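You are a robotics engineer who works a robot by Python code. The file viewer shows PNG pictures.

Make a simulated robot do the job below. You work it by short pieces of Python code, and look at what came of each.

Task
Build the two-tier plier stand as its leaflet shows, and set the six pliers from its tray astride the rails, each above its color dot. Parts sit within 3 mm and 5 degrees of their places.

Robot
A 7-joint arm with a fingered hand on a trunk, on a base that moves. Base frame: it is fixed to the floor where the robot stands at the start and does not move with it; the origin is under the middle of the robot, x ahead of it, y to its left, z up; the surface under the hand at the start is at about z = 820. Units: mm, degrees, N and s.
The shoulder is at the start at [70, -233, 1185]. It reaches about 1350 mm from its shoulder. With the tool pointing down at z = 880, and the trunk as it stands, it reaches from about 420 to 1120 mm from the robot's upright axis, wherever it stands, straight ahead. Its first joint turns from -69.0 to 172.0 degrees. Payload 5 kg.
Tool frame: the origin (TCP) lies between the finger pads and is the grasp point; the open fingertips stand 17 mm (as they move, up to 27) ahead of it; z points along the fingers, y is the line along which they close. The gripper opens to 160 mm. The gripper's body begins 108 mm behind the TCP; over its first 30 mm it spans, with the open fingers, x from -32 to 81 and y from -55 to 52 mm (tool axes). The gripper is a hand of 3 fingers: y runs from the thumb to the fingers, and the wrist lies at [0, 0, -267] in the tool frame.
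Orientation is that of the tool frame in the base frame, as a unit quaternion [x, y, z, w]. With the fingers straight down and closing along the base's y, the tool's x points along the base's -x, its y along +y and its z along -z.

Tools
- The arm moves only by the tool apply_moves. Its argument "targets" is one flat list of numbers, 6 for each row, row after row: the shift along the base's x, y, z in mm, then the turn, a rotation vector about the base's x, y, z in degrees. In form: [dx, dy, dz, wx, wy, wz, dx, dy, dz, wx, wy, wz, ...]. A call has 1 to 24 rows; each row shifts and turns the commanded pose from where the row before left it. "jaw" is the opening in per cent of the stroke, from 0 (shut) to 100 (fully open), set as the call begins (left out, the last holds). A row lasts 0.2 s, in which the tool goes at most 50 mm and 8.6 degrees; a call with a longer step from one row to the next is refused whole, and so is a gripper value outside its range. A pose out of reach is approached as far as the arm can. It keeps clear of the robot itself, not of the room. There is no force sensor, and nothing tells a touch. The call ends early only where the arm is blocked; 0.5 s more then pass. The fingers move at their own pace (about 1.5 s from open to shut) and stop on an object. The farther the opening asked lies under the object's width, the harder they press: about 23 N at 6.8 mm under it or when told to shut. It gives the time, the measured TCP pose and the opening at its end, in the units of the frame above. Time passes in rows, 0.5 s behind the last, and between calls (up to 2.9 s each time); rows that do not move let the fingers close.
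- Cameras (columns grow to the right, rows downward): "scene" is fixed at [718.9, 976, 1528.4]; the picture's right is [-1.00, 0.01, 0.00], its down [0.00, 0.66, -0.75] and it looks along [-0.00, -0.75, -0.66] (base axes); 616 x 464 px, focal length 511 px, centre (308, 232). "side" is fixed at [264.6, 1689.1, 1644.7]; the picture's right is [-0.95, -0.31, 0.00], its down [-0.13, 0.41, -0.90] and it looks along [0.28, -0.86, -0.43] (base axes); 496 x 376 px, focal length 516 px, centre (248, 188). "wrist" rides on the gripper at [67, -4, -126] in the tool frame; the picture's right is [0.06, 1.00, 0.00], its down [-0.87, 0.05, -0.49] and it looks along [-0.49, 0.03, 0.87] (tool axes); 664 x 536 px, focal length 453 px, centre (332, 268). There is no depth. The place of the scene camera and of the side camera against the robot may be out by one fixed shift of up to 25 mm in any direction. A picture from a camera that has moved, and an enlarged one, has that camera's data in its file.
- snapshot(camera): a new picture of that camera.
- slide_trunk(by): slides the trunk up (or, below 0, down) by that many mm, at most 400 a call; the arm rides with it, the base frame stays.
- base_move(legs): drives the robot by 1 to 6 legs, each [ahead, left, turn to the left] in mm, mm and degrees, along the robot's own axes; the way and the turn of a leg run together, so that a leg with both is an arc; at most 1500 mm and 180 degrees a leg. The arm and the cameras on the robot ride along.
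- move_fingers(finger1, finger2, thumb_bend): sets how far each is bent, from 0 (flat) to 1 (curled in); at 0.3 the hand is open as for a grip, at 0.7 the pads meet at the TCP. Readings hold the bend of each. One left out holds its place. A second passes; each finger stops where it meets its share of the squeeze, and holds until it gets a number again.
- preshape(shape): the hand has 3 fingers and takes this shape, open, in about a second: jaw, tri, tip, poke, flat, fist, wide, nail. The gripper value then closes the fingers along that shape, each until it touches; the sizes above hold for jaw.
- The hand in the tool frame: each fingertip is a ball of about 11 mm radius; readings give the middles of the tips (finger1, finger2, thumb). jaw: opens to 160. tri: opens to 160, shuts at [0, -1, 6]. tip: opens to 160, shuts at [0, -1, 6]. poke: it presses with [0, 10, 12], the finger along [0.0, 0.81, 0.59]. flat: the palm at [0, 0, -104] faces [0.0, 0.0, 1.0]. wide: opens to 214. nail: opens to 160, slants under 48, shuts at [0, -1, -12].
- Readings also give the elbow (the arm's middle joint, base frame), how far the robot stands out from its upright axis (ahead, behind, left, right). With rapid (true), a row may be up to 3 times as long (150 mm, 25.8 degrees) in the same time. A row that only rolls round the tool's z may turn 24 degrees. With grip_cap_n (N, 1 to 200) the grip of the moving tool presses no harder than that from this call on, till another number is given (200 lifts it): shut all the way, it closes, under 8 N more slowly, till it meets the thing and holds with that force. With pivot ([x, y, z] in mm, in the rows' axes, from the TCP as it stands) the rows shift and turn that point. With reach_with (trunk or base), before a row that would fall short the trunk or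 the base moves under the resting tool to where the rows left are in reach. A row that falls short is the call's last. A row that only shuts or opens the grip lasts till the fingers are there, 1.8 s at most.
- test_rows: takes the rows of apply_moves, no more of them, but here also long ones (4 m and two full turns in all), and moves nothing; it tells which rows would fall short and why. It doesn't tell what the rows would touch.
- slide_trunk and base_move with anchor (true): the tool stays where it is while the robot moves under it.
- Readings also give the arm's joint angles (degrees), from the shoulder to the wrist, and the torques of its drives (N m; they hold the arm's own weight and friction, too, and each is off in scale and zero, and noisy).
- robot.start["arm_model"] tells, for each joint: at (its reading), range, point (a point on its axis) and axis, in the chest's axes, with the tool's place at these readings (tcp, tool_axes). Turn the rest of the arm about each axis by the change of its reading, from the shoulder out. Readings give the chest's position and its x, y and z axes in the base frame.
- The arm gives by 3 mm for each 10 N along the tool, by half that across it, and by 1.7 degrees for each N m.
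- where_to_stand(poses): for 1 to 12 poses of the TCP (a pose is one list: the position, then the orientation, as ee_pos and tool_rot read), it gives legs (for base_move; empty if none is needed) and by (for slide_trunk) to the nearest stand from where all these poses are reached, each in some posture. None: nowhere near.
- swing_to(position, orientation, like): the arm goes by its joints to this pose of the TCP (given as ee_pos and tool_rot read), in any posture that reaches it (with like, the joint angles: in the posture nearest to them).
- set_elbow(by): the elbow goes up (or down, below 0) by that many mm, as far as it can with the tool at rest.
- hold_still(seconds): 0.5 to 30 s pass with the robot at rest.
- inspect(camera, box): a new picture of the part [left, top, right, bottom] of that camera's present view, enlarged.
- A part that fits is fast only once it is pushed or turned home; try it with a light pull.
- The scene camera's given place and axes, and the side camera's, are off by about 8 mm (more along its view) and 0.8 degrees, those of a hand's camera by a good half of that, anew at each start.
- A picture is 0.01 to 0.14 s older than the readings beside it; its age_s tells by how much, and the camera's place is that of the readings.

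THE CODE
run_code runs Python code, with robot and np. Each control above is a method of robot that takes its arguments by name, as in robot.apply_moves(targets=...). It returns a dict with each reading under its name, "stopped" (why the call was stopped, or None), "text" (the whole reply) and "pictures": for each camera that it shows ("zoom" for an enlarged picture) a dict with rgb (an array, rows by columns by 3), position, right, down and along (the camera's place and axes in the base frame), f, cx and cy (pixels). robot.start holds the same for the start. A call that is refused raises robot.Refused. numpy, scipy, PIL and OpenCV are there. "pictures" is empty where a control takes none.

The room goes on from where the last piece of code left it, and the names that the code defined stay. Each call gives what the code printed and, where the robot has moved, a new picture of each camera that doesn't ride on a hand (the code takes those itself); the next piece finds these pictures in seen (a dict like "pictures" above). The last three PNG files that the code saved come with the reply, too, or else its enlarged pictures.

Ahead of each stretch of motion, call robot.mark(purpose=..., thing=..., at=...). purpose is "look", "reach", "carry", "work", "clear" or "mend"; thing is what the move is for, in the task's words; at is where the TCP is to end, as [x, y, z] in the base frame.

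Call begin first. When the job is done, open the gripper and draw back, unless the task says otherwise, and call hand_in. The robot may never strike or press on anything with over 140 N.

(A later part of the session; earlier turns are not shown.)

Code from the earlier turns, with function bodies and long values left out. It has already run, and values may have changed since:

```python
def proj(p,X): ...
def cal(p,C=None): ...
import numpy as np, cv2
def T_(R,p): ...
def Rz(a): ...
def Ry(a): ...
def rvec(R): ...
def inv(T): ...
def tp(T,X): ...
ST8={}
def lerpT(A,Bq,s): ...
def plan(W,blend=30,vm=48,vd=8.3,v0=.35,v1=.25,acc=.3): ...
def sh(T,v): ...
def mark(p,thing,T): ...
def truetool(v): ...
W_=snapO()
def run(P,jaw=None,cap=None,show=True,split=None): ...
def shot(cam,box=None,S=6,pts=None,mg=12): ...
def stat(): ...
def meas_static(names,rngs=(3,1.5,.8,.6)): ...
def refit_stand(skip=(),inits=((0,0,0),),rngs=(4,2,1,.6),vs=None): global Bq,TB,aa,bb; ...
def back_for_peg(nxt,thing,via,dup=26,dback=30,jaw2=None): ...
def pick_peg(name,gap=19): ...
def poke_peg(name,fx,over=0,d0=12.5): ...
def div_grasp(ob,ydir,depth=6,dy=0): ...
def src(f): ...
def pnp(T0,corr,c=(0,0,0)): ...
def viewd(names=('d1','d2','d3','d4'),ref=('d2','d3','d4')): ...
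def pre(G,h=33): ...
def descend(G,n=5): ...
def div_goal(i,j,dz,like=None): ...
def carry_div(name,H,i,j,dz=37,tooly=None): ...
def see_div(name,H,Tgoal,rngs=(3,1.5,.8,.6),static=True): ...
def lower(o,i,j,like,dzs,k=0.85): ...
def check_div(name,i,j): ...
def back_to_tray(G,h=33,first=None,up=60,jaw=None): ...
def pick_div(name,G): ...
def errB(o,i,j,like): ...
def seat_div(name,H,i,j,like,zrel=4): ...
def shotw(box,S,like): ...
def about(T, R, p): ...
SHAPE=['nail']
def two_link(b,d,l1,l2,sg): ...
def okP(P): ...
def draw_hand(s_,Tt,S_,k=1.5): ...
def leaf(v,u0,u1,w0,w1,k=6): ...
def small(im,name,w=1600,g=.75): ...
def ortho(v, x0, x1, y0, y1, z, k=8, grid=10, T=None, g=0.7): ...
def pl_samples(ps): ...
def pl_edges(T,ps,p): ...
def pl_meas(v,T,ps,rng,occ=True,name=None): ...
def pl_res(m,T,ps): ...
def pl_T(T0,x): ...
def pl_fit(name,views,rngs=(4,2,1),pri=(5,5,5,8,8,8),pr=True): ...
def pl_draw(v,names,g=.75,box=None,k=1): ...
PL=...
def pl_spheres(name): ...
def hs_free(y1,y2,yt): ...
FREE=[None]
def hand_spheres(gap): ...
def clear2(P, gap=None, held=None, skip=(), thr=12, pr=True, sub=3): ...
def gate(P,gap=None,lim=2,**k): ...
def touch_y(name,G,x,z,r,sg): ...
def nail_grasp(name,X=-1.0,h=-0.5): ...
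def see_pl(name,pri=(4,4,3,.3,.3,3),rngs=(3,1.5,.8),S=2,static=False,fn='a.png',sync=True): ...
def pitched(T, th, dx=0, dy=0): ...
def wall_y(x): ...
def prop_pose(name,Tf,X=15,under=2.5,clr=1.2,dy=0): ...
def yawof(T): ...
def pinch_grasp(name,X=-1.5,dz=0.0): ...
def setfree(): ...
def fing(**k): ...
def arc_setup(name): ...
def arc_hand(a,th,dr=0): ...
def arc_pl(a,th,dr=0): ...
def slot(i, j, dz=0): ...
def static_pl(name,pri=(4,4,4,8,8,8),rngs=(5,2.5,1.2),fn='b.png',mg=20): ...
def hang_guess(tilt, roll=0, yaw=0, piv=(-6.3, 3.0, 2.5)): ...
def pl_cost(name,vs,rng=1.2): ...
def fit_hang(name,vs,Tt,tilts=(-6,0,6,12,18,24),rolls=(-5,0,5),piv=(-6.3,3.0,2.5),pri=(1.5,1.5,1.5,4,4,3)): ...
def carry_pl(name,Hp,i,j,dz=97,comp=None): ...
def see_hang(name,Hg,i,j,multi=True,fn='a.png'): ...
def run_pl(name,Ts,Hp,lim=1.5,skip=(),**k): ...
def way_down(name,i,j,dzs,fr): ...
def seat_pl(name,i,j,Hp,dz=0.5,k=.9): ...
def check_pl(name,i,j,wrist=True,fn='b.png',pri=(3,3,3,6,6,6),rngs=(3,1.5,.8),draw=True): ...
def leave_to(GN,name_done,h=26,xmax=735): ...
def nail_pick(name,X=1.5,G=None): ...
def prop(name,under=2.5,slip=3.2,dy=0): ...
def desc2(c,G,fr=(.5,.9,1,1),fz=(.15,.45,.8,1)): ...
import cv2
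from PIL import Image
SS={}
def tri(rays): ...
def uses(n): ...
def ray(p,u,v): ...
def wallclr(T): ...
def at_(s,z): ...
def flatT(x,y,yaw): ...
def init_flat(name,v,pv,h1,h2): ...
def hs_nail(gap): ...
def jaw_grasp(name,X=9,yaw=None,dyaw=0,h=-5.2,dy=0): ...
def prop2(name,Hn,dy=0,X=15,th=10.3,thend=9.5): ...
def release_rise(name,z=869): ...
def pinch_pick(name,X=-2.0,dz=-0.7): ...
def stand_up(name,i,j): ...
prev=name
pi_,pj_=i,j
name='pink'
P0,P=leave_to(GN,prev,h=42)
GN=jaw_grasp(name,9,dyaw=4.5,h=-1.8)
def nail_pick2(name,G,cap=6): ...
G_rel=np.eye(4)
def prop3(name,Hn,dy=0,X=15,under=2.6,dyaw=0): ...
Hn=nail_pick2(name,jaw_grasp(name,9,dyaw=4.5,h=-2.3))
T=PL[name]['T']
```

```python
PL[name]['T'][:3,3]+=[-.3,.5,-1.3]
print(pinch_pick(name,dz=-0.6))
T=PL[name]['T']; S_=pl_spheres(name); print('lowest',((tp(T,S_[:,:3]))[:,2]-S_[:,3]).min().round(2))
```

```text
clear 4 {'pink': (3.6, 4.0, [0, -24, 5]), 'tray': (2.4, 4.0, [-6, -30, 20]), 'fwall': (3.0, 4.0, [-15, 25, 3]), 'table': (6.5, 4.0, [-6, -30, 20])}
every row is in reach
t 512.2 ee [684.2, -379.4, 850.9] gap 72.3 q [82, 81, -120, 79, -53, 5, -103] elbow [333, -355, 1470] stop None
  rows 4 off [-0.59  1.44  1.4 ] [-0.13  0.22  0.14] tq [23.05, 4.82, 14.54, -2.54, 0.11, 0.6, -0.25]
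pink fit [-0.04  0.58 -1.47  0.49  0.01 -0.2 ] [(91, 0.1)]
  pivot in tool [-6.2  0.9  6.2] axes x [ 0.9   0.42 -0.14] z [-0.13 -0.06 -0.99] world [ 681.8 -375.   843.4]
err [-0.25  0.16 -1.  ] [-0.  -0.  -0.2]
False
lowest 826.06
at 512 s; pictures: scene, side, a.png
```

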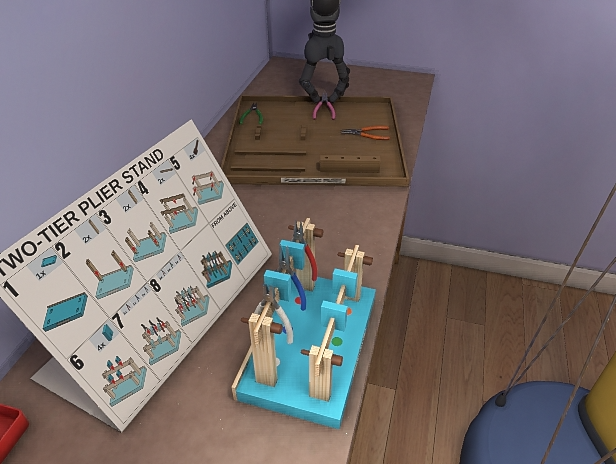

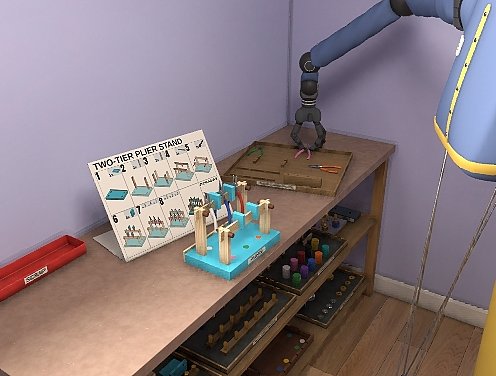

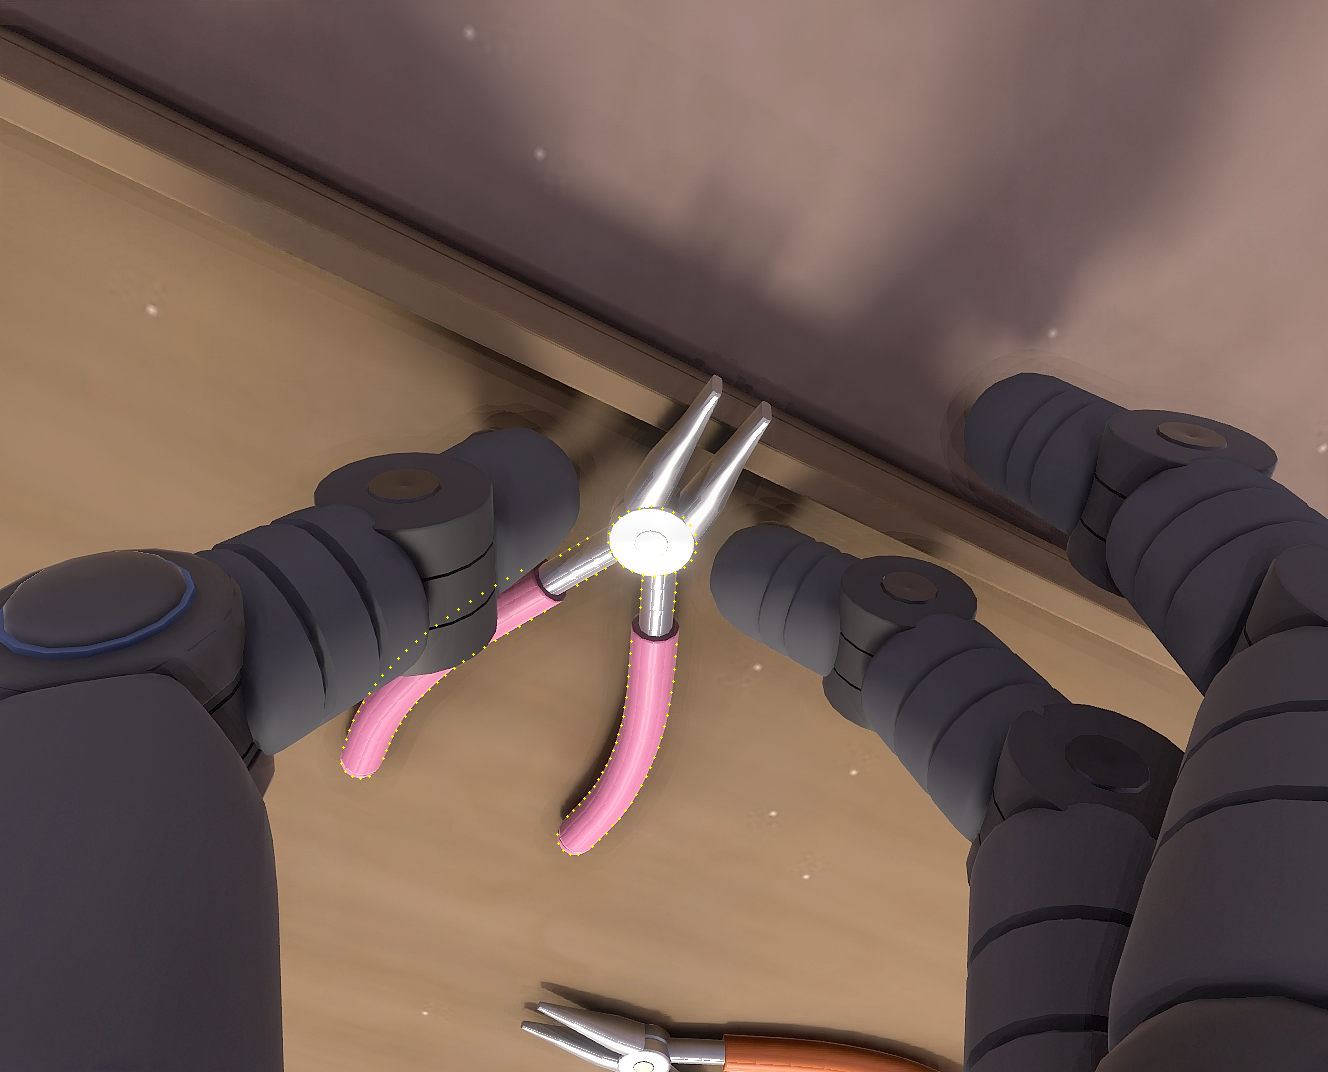

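```python
c=ST8['cmd']; run([c,sh(c,[-.2,0.1,-1.0])])
fing(finger2=0.70,thumb_bend=0.70)
Hn,_=see_pl(name,pri=(3,3,3,3,3,3),sync=False,fn='c.png')
i,j=-1,1
if 3<Hn[2,3]<6.6 and abs(Hn[0,3]+6)<2:
    Hw,vs,Tt=stand_up(name,i,j)
```

```text
t 512.5 ee [684.3, -379.4, 850.8] gap 72.3 q [82, 81, -120, 79, -53, 5, -103] elbow [333, -355, 1470] stop None
  rows 1 off [-0.48  0.83  2.17] [-0.14  0.2   0.12] tq [22.25, 6.55, 15.14, -4.48, -0.13, 0.35, -0.03]
  tips [[14.9, 61.9, 6.2], [-15.3, 19.1, 6.0], [-0.5, -20.7, 3.3]] [0.44, 0.66, 0.65] None t 513.4
pink fit [-0.03  0.48 -0.64  0.   -0.01  0.05] [(83, 0.1)]
  pivot in tool [-6.2  1.   6.2] axes x [ 0.9   0.42 -0.15] z [-0.13 -0.06 -0.99] world [ 681.7 -374.5  842.8]
clear 12 {'table': (5.6, 0.0, [6, -27, 20]), 'tray': (1.5, 0.0, [6, -27, 20]), 'fwall': (4.0, 0.0, [-15, 25, -1])}
every row is in reach
t 516.3 ee [688.9, -293.4, 935.8] gap 61.0 q [87, 84, -113, 92, -64, -1, -96] elbow [307, -366, 1487] stop None
  rows 12 off [0.88 0.96 0.24] [-0.14  0.2   0.12] tq [23.5, -0.75, 17.28, -2.55, 0.01, 0.53, -0.53]
[[14.9, 61.9, 6.2], [-14.5, 9.6, 5.3], [-0.2, -12.3, 4.1]]
true-cmd [-0.4  0.7 -0.8]
pink fit [-0.9  -0.56 -0.61  1.05 -1.49  1.54] [(15, 0.26), (59, 0.44), (38, 0.27)]
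  inliers 54 (18, 0) pivot in tool [-6.9  8.4  6.6] turn from ideal hang (own axes: about length, width, face) [13.  23.7 -7.1]
from its place (back,left,up): [ 219.58 -804.3   -36.55] turn [24.57 -4.22 27.05]
at 516 s; pictures: scene, side, c.png, b.png, a.png
```

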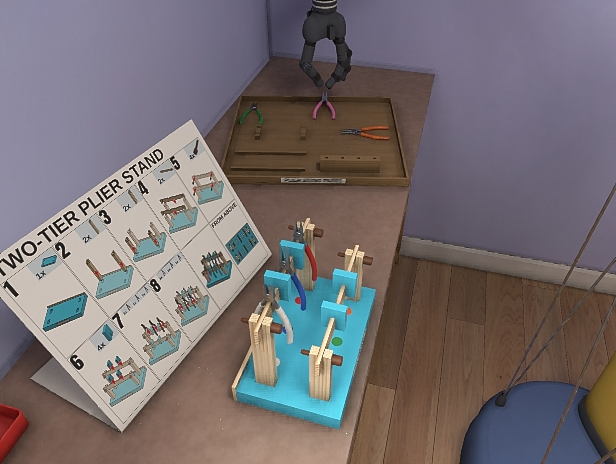

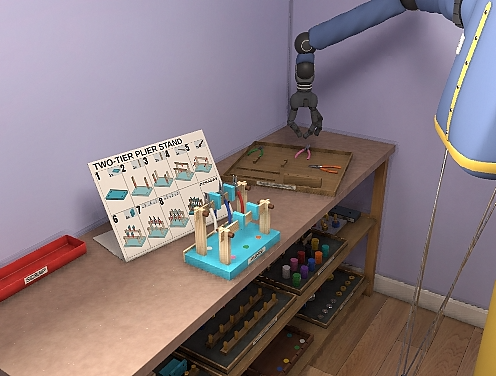

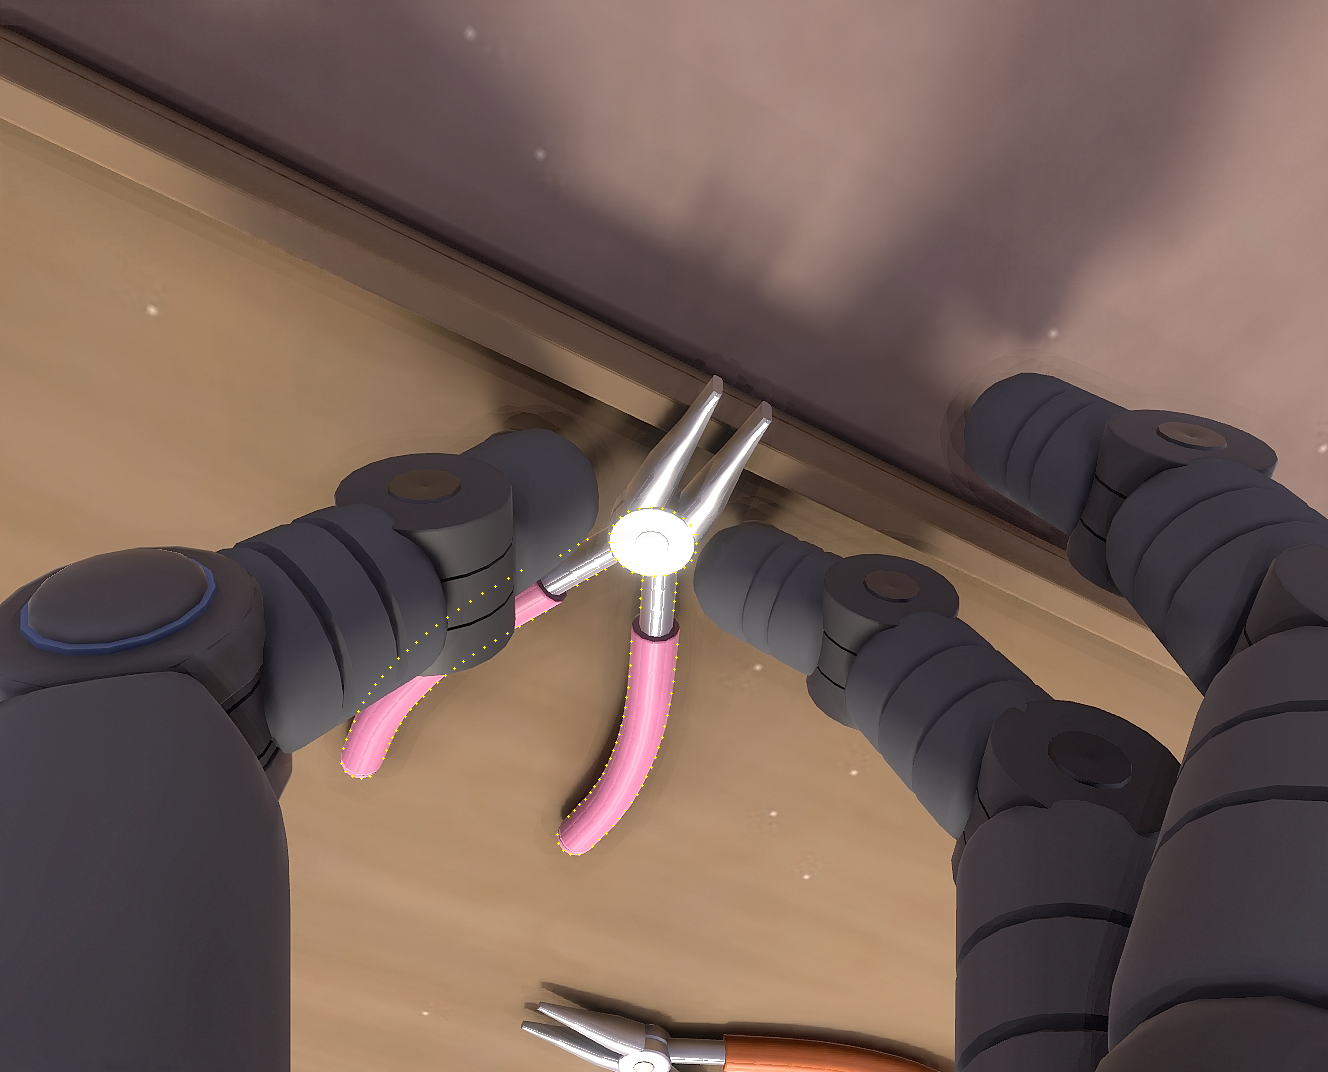

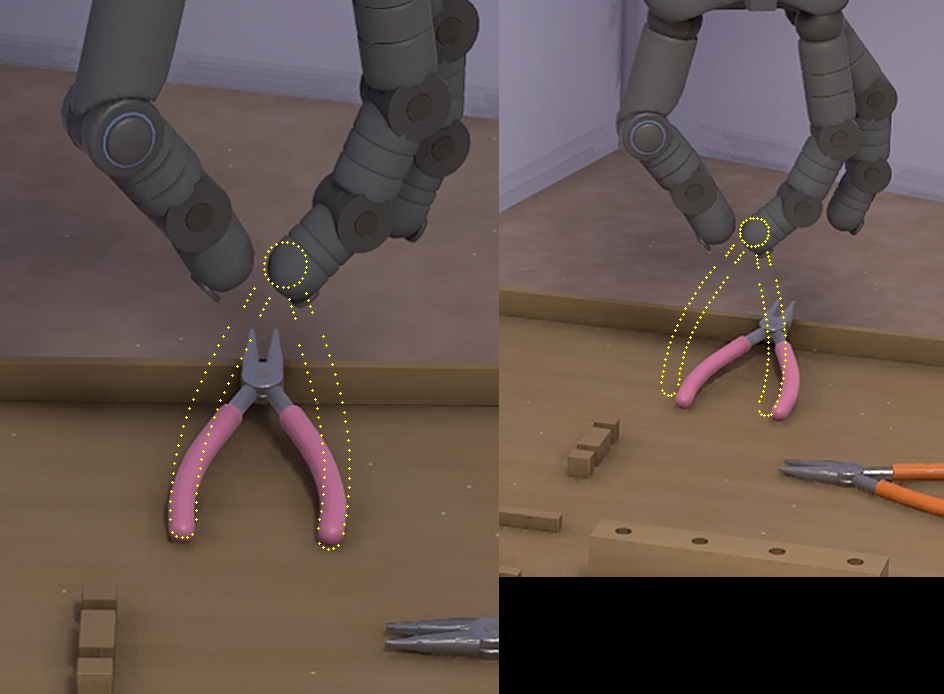

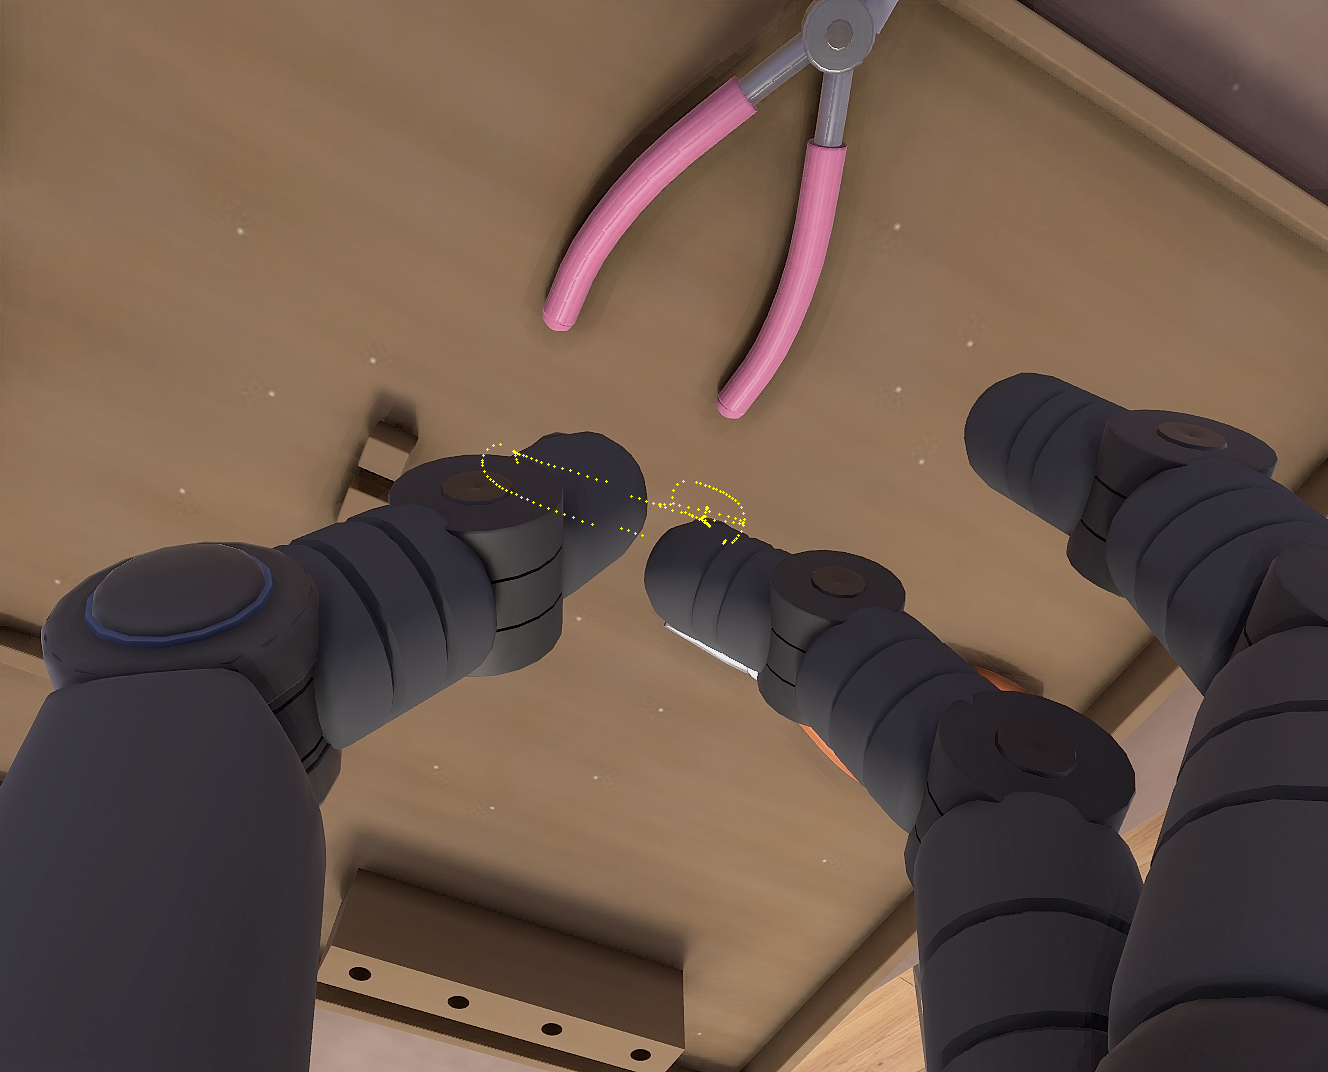

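```python
PL[name]['T']=T_(Rz(-92.1)@Ry(-8.4),[681.8,-375.0,844.0]); print(PL[name]['T'].round(2))
Gp=pinch_grasp(name,X=-2,dz=-.5); print(Gp.round(2))
c=ST8['cmd'].copy(); Gu=T_(Gp[:3,:3],[*Gp[:2,3],868])
mark('mend','pink pliers',Gp)
fing(finger2=0.645,thumb_bend=0.645)
M=lerpT(c,Gu,.85); M[2,3]=893
P=plan([c,M,Gu],blend=20,v0=.2,v1=.15,acc=.2,vm=36); print(len(P), np.abs(P[0]-c).max())
FREE[0]=(62,22.5,23.5); gate(P,lim=2)
run(P); setfree(); print(ST8['r']['fingertips'])
see_pl(name,pri=(4,4,4,5,5,3))
T=PL[name]['T']; S_=pl_spheres(name); print('lowest',((tp(T,S_[:,:3]))[:,2]-S_[:,3]).min().round(2),'to wall',(T[1,3]-wall_y(T[0,3])).round(1))
```

```text
[[  -0.04    1.      0.01  681.8 ]
 [  -0.99   -0.04    0.15 -375.  ]
 [   0.15    0.      0.99  844.  ]
 [   0.      0.      0.      1.  ]]
[[   0.39   -0.92    0.    684.82]
 [  -0.92   -0.39    0.   -380.21]
 [   0.      0.     -1.    848.71]
 [   0.      0.      0.      1.  ]]
  tips [[14.9, 61.9, 6.2], [-15.3, 17.8, 5.6], [0.3, -23.4, 4.8]] [0.44, 0.67, 0.64] None t 517.6
9 0.0
clear 8 {'pink': (10.8, 8.0, [-15, 22, 6])}
every row is in reach
t 519.7 ee [683.9, -378.5, 870.6] gap 71.9 q [81, 83, -115, 80, -57, 4, -104] elbow [321, -363, 1467] stop None
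  rows 8 off [-0.92  1.71  2.6 ] [-0.06  0.32 -0.22] tq [20.58, 6.21, 14.56, -4.41, 0.03, 0.33, -0.14]
[[14.9, 61.9, 6.2], [-15.2, 21.6, 7.1], [0.8, -24.0, 4.6]]
pink fit [ 1.21 -0.96  0.97 -0.54 -0.43 -0.  ] [(65, 0.1)]
  pivot in tool [-4.4  0.1 23.3] axes x [ 0.9   0.42 -0.15] z [-0.14 -0.06 -0.99] world [ 683. -376.  845.]
lowest 826.59 to wall 13.9
at 520 s; pictures: scene, side, a.png
```

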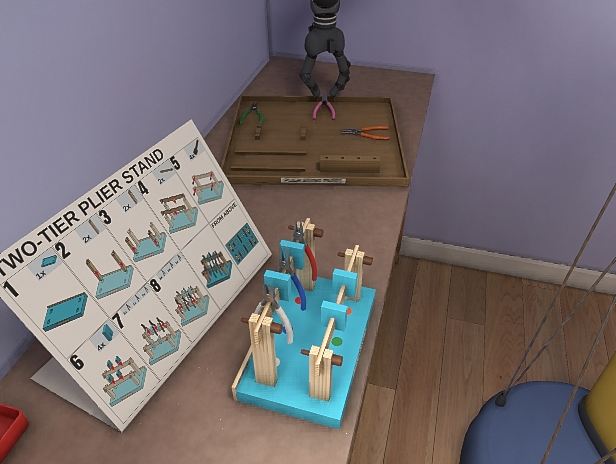

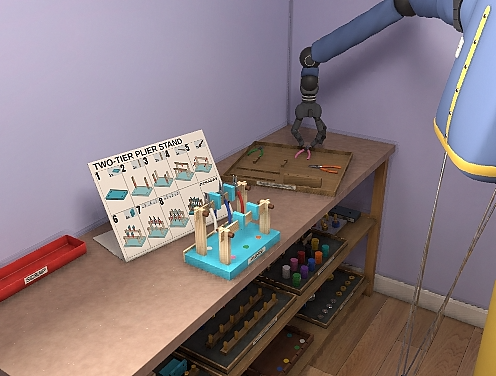

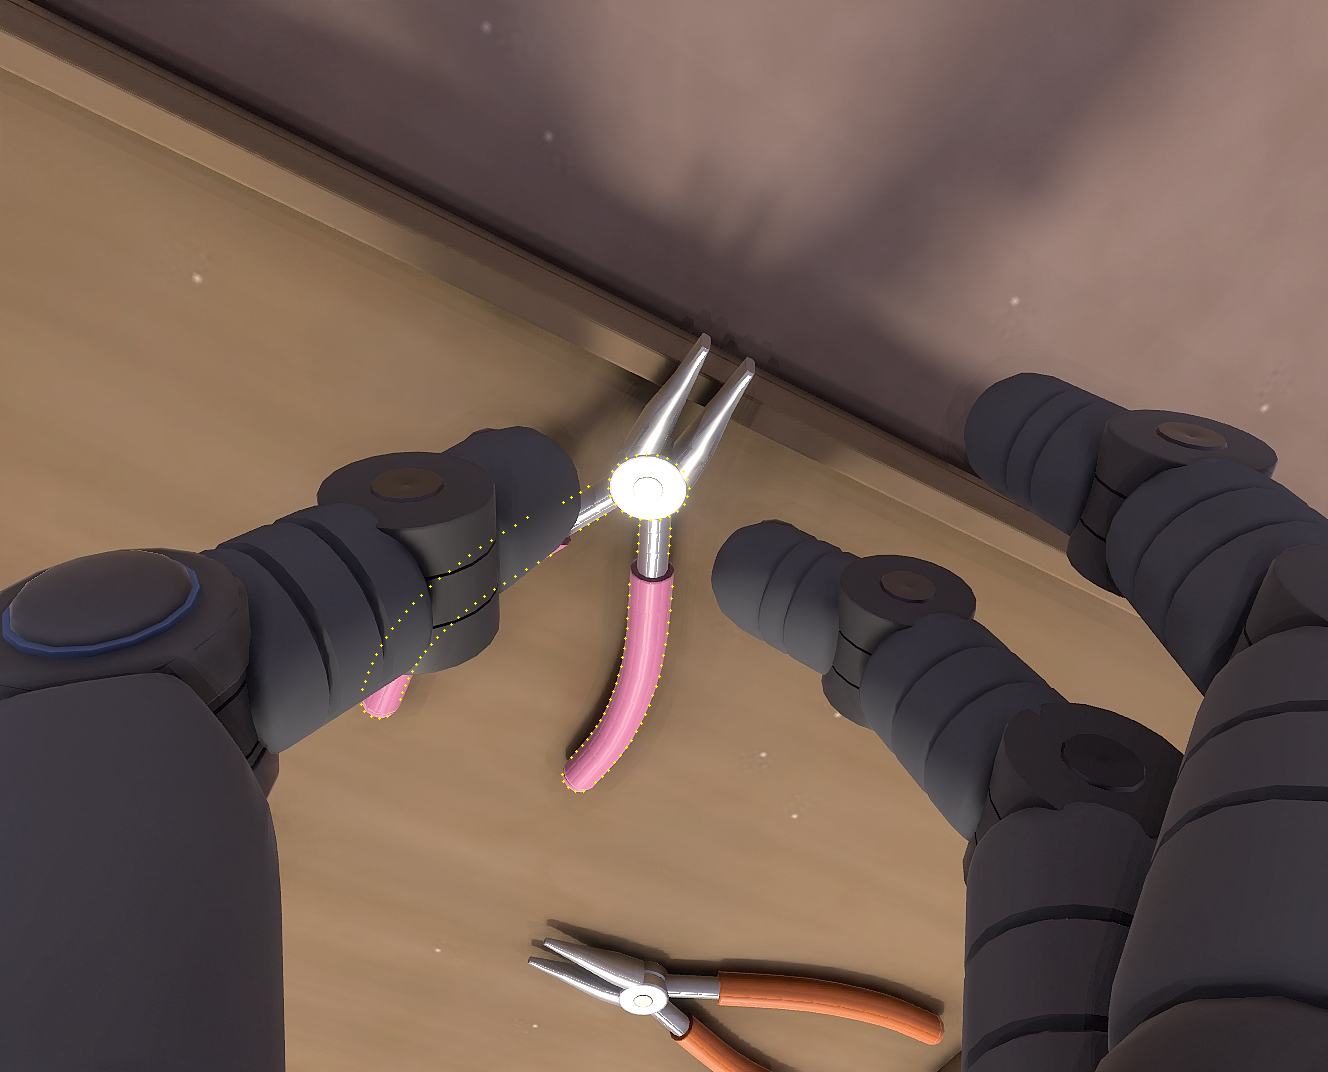

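```python
def tipsep():
    t=np.array(ST8['r']['fingertips']); return t[1,1]-t[2,1]
def pinch_close(name):
    fing(finger2=0.70,thumb_bend=0.70)
    for k in range(3):
        if tipsep()<32.8: break
        c=ST8['cmd']; run([c,c,c]); print(ST8['r']['fingertips'])
    Hn,_=see_pl(name,pri=(3,3,3,3,3,3),sync=False); return Hn
def pinch_pick(name,X=-2.0,dz=-0.7,lim=0.0):
    Gp=pinch_grasp(name,X=X,dz=dz)
    P=desc2(ST8['cmd'],Gp); gate(P,lim=lim); run(P,cap=4); setfree()
    Hn,_=see_pl(name,pri=(3,3,3,3,3,3))
    G2=pinch_grasp(name,X=X,dz=0.0); e=G2[:3,3]-ST8['cmd'][:3,3]; print('err',e.round(2), rvec(G2[:3,:3]@ST8['cmd'][:3,:3].T).round(1))
    if np.linalg.norm(e[:2])<1.4 and -0.7<e[2]<1.5:
        pinch_close(name); return 27<tipsep()<33.5
    return False
okp=pinch_pick(name,dz=-0.9); print(okp,tipsep())
```

```text
clear 4 {'pink': (4.0, 4.0, [0, -24, 5]), 'tray': (2.2, 4.0, [-6, -30, 20]), 'fwall': (2.4, 4.0, [-15, 25, 3]), 'table': (6.3, 4.0, [-6, -30, 20])}
every row is in reach
t 521.0 ee [685.6, -381.0, 850.1] gap 71.9 q [79, 82, -115, 78, -54, 5, -104] elbow [331, -358, 1463] stop None
  rows 4 off [-0.42  0.24  0.83] [-0.06  0.32 -0.15] tq [23.89, 8.11, 15.19, -1.27, 0.0, 0.27, -0.05]
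pink fit [-1.39  1.2  -2.14  0.6   0.2  -0.13] [(95, 0.09)]
  pivot in tool [-7.3  1.6  6.5] axes x [ 0.9   0.42 -0.14] z [-0.13 -0.06 -0.99] world [ 681.6 -374.8  842.8]
err [-1.24  0.95 -1.27] [ 0. -0. -0.]
False 45.6
at 521 s; pictures: scene, side, a.png
```

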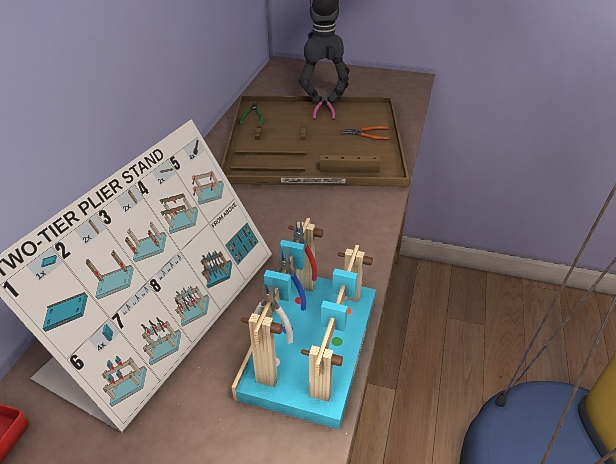

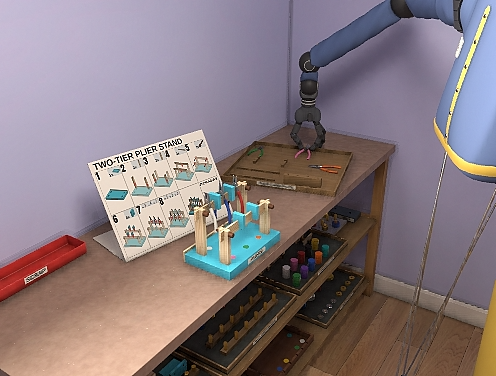

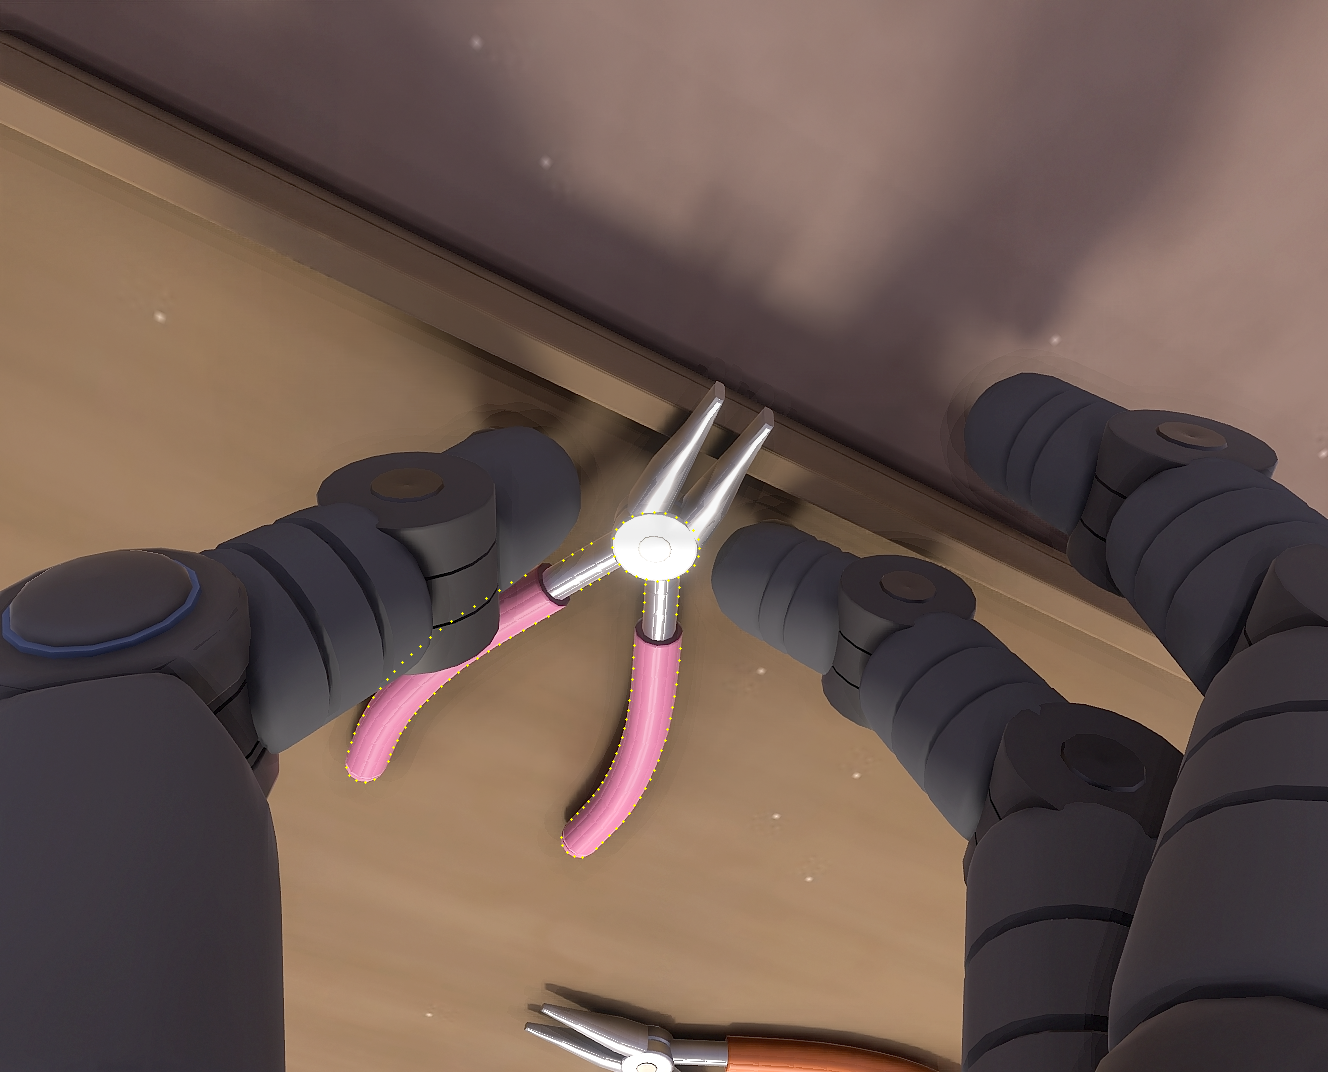

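```python
c=ST8['cmd'].copy(); run([c,sh(c,[-1.2,.9,-1.9]),sh(c,[-1.2,.9,-1.9])])
Hn=pinch_close(name); print(tipsep(), ST8['r']['fingertips'])
```

```text
t 521.5 ee [683.8, -379.2, 848.9] gap 71.9 q [79, 82, -115, 79, -54, 5, -104] elbow [331, -357, 1462] stop None
  rows 2 off [-0.86  0.76  1.49] [-0.12  0.21 -0.08] tq [21.82, 7.87, 14.91, -2.98, 0.36, 0.53, -0.24]
  tips [[14.9, 61.9, 6.2], [-15.3, 17.1, 6.8], [-0.3, -17.9, 5.3]] [0.44, 0.67, 0.67] None t 522.8
t 523.7 ee [684.0, -379.0, 849.3] gap 64.5 q [79, 82, -115, 79, -54, 5, -104] elbow [331, -357, 1462] stop None
  rows 2 off [-0.66  0.96  1.89] [-0.05  0.3  -0.08] tq [22.19, 8.96, 14.82, -2.56, -0.18, 0.54, -0.13]
[[14.9, 61.9, 6.2], [-15.1, 16.3, 7.3], [0.5, -15.4, 5.6]]
pink fit [-0.17  0.24  0.19  0.09  0.05 -0.3 ] [(70, 0.1)]
  pivot in tool [-6.4  1.1  5.1] axes x [ 0.9   0.42 -0.14] z [-0.13 -0.06 -0.99] world [ 681.4 -374.5  843. ]
31.700000000000003 [[14.9, 61.9, 6.2], [-15.1, 16.3, 7.3], [0.5, -15.4, 5.6]]
at 524 s; pictures: scene, side, a.png
```

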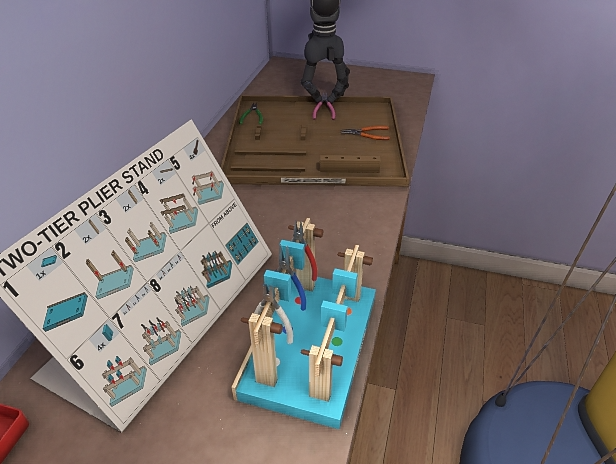

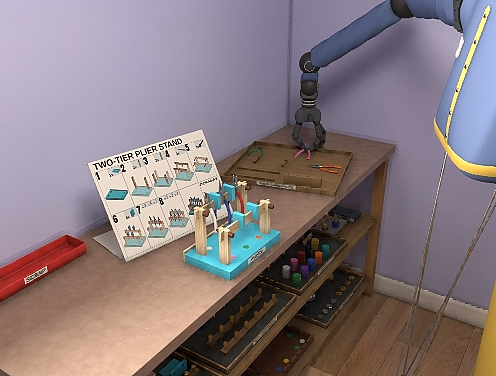

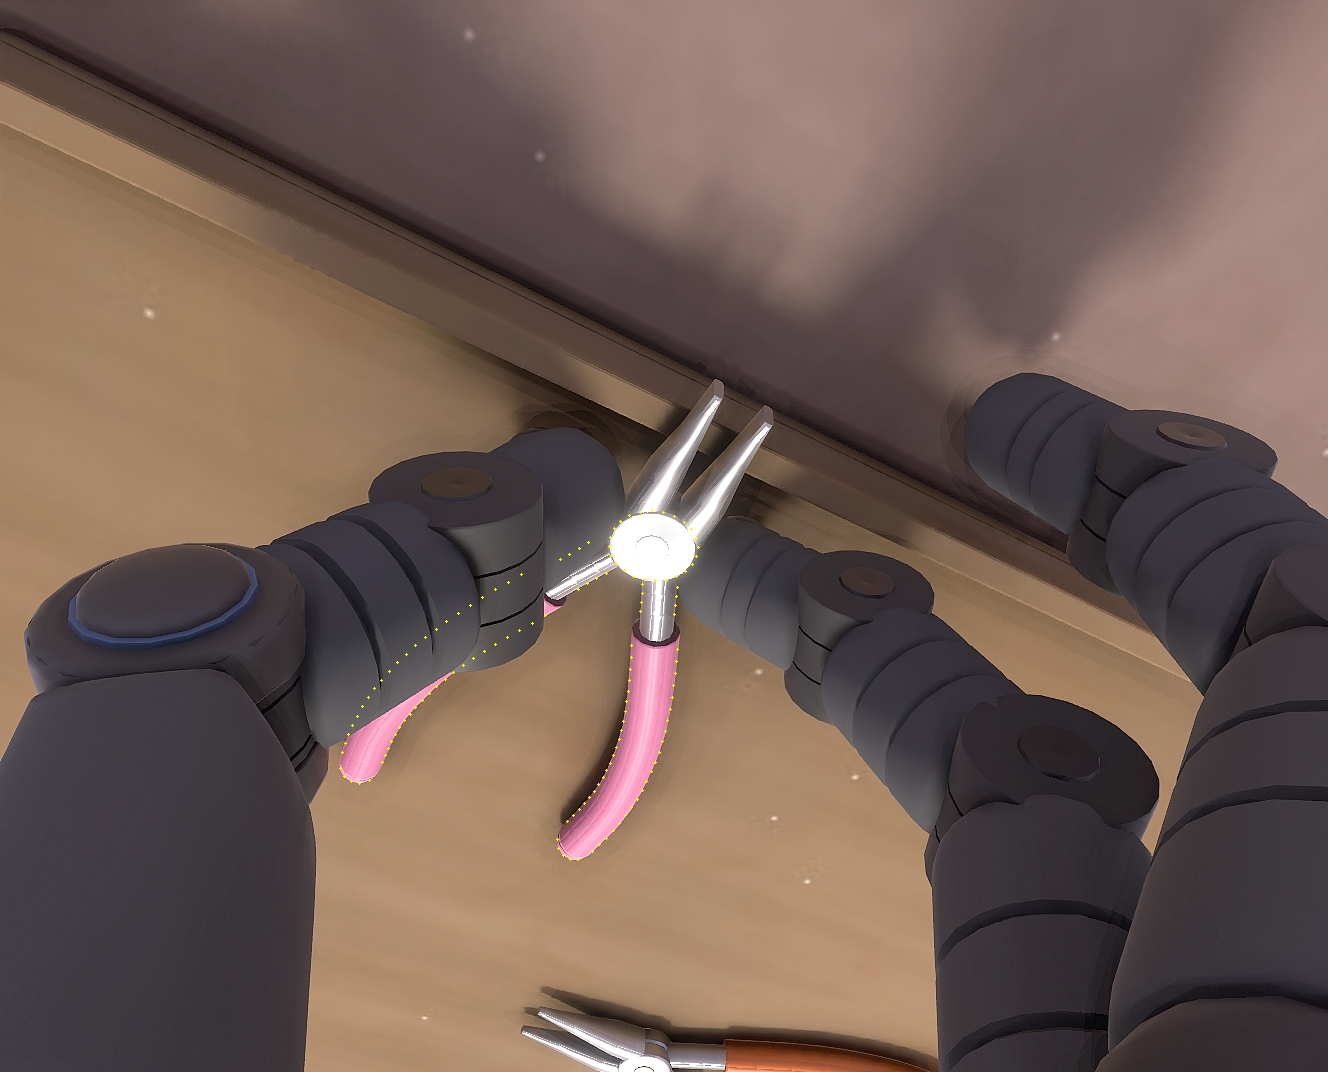

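```python
Hw,vs,Tt=stand_up(name,i,j)
print(slot(-1,1).round(1),slot(1,1).round(1))
setfree()
for jj in (1,0,-1):
  for tilt in (5,10,14):
    for roll in (0,-7):
        H=hang_guess(tilt,-4,roll,piv=(-6,3.5,4.5)); G=slot(-1,jj)@inv(H)
        o=clear2([sh(G,[0,0,60]),G],thr=14,pr=False,skip=(name,),sub=10); print(jj,tilt,roll,{k:x[0] for k,x in o.items()})
```

```text
clear 12 {'table': (4.3, 0.0, [-6, -24, 20]), 'tray': (0.2, 0.0, [-6, -24, 20]), 'fwall': (4.3, 0.0, [-15, 23, -1])}
every row is in reach
t 526.5 ee [688.8, -294.5, 938.0] gap 63.1 q [84, 85, -108, 92, -66, -2, -96] elbow [305, -368, 1480] stop None
  rows 12 off [ 0.19 -1.22  1.47] [-0.18  0.11 -0.08] tq [23.22, 3.67, 14.96, -0.6, -0.01, 0.68, -0.55]
[[14.9, 61.9, 6.2], [-15.2, 15.8, 8.2], [0.3, -14.7, 6.1]]
true-cmd [ 1.  -1.   1.1]
pink fit [-0.05 -0.62 -0.26  0.42 -0.17  0.24] [(71, 0.23), (109, 0.13), (111, 0.1)]
  inliers 238 (12, 0) pivot in tool [-6.7  4.1  5.9] turn from ideal hang (own axes: about length, width, face) [-2.1  9.9 -1.4]
from its place (back,left,up): [ 225.28 -804.15  -33.72] turn [10.09 -0.22 12.1 ]
[[  0.    1.    0.3 698.2]
 [  0.   -0.3   1.  547.1]
 [  1.    0.    0.  965.5]
 [  0.    0.    0.    1. ]] [[   0.     1.     0.3  778.1]
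 [   0.    -0.3    1.   523.3]
 [   1.     0.     0.  1003.5]
 [   0.     0.     0.     1. ]]
1 5 0 {'white': 10.4, 'R2': 4.3, 'pA': 7.2, 'A': 10.0}
1 5 -7 {'white': 5.5, 'R2': 3.9, 'A': 11.5, 'B': 13.2, 'pA': 10.3}
1 10 0 {'white': 13.4, 'R2': 4.2, 'pA': 4.4, 'A': 7.9}
1 10 -7 {'white': 7.9, 'R2': 3.6, 'A': 8.8, 'pA': 7.3, 'B': 13.3}
1 14 0 {'R2': 4.1, 'pA': 2.3, 'A': 6.6}
1 14 -7 {'white': 10.2, 'R2': 3.5, 'pA': 5.0, 'A': 6.9, 'B': 13.3}
0 5 0 {'d3': -4.2, 'd4': 9.6, 'R2': 4.3}
0 5 -7 {'blue': 9.0, 'd3': -1.4, 'd4': 11.5, 'R2': 3.9}
0 10 0 {'d3': -5.8, 'd4': 8.5, 'R2': 4.2}
0 10 -7 {'blue': 12.3, 'd3': -5.3, 'd4': 11.7, 'R2': 3.6}
0 14 0 {'d3': -6.4, 'd4': 7.6, 'R2': 4.1}
0 14 -7 {'d3': -7.5, 'd4': 10.8, 'R2': 3.5}
-1 5 0 {'d1': -3.9, 'd2': 9.0, 'R2': 4.3, 'red': 13.7}
-1 5 -7 {'red': 8.0, 'd1': -1.3, 'd2': 10.8, 'R2': 3.8}
-1 10 0 {'d1': -5.4, 'd2': 7.9, 'R2': 4.2}
-1 10 -7 {'red': 11.2, 'd1': -5.1, 'd2': 11.0, 'R2': 3.6}
-1 14 0 {'d1': -5.9, 'd2': 7.0, 'R2': 4.1}
-1 14 -7 {'d1': -7.1, 'd2': 10.2, 'R2': 3.5, 'red': 13.9}
at 527 s; pictures: scene, side, b.png, a.png
```

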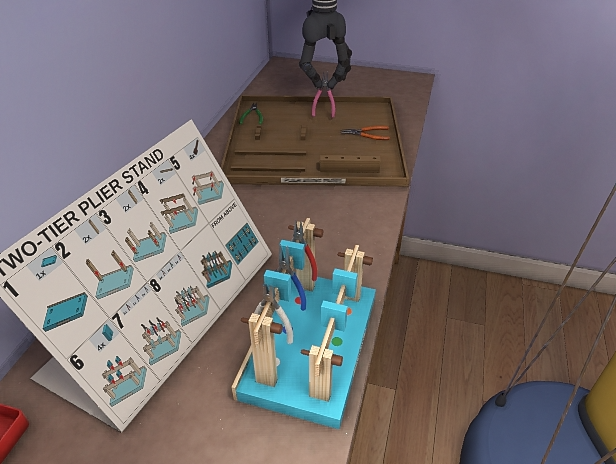

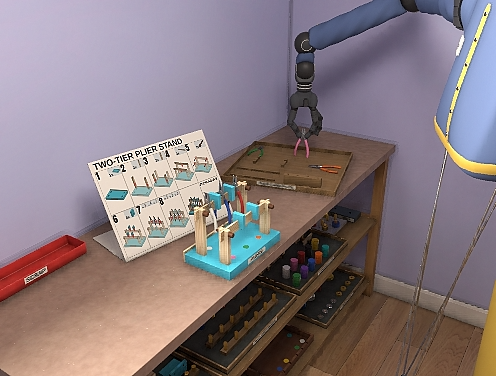

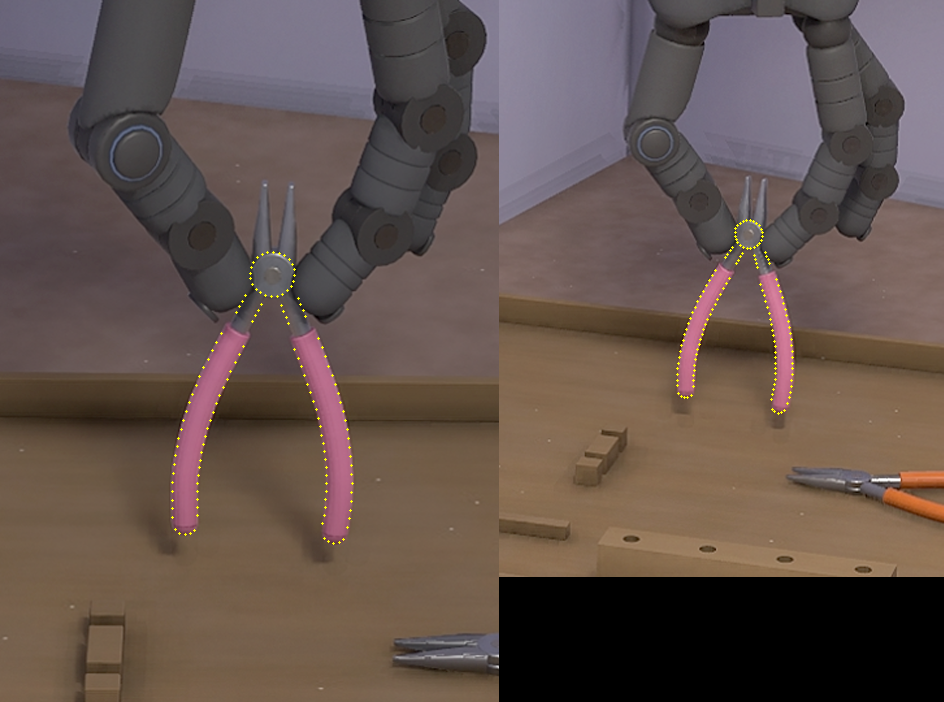

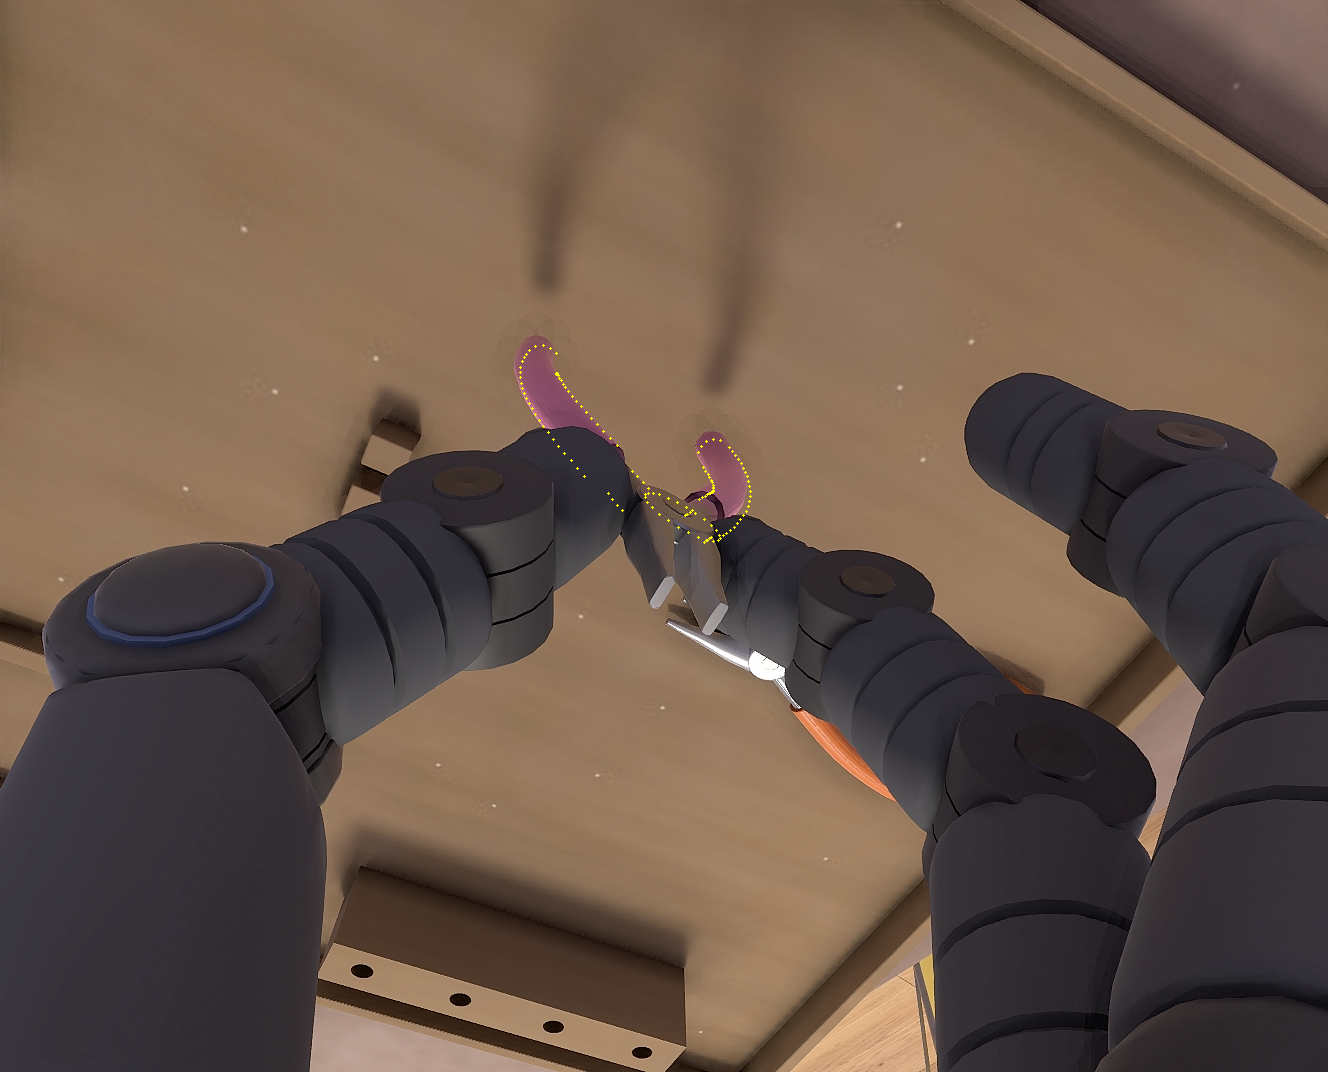

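```python
v=shot('wrist',S=2); pc=cal(v); Tt=truetool(v); Ti=inv(Tt)
HF=hand_spheres(None)[0]; nf=hand_spheres(None)[1]; print(FREE,nf)
th=HF[:nf][np.abs(HF[:nf,0])<1]; print(th.round(1))
for cam in ('scene','side'):
    s=shot(cam,pts=tp(Tt,HF[:nf,:3]),mg=8); ps=cal(s); im=s['rgb'].copy(); SS[cam]=(s,ps)
    im=(255*(im/255.)**0.55).astype(np.uint8)
    im=np.array(Image.fromarray(im).resize((im.shape[1]*3,im.shape[0]*3),Image.LANCZOS))
    for q_ in th[[0,3,6,10,13,17,20]]:
        X=tp(Tt,q_[:3]); vd=X-np.array(s['position']); vd/=np.linalg.norm(vd); u1=np.cross(vd,[0,0,1.]);u1/=np.linalg.norm(u1);u2=np.cross(vd,u1)
        for q in proj(ps,np.array([X+q_[3]*(np.cos(a)*u1+np.sin(a)*u2) for a in np.linspace(0,2*np.pi,24)])): cv2.circle(im,(int(q[0]*3),int(q[1]*3)),1,(255,255,0),-1)
    Image.fromarray(im).save({'scene':'a.png','side':'b.png'}[cam])
for k in ('d1','d3','pA','A','R1','R2'):
    w=W_[k]; print(k, w['T'][:3,3].round(1), w.get('boxes'))
```

```text
[(61.9, 15.8, 14.7)] 72
[[   0.   -24.3   12.8    1. ]
 [   0.   -22.3   16.3    1. ]
 [   0.   -20.3   19.8    1. ]
 [   0.   -14.7    5.    12. ]
 [   0.   -16.8    1.3   12.2]
 [   0.   -18.9   -2.3   12.5]
 [   0.   -21.    -6.    12.8]
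 [   0.   -23.1   -9.7   13. ]
 [   0.   -25.2  -13.3   13.2]
 [   0.   -27.4  -17.    13.5]
 [   0.   -27.4  -17.    13.5]
 [   0.   -31.5  -23.    13.8]
 [   0.   -35.6  -29.    14.2]
 [   0.   -39.8  -35.    14.5]
 [   0.   -43.9  -41.    14.8]
 [   0.   -48.1  -47.    15.2]
 [   0.   -52.2  -53.    15.5]
 [   0.   -52.2  -53.    15.5]
 [   0.   -49.7  -61.8   15.4]
 [   0.   -47.1  -70.7   15.3]
 [   0.   -44.6  -79.5   15.2]
 [   0.   -42.1  -88.3   15.2]
 [   0.   -39.5  -97.2   15.1]
 [   0.   -37.  -106.    15. ]]
d1 [749.9 428.3 967.7] None
d3 [768.6 491.6 967.8] None
pA [774.  560.1 982.9] None
A [788.1 555.5 826.2] None
R1 [759.4 460.1 964. ] None
R2 [679.3 483.8 926.1] None
at 527 s; pictures: a.png, b.png
```

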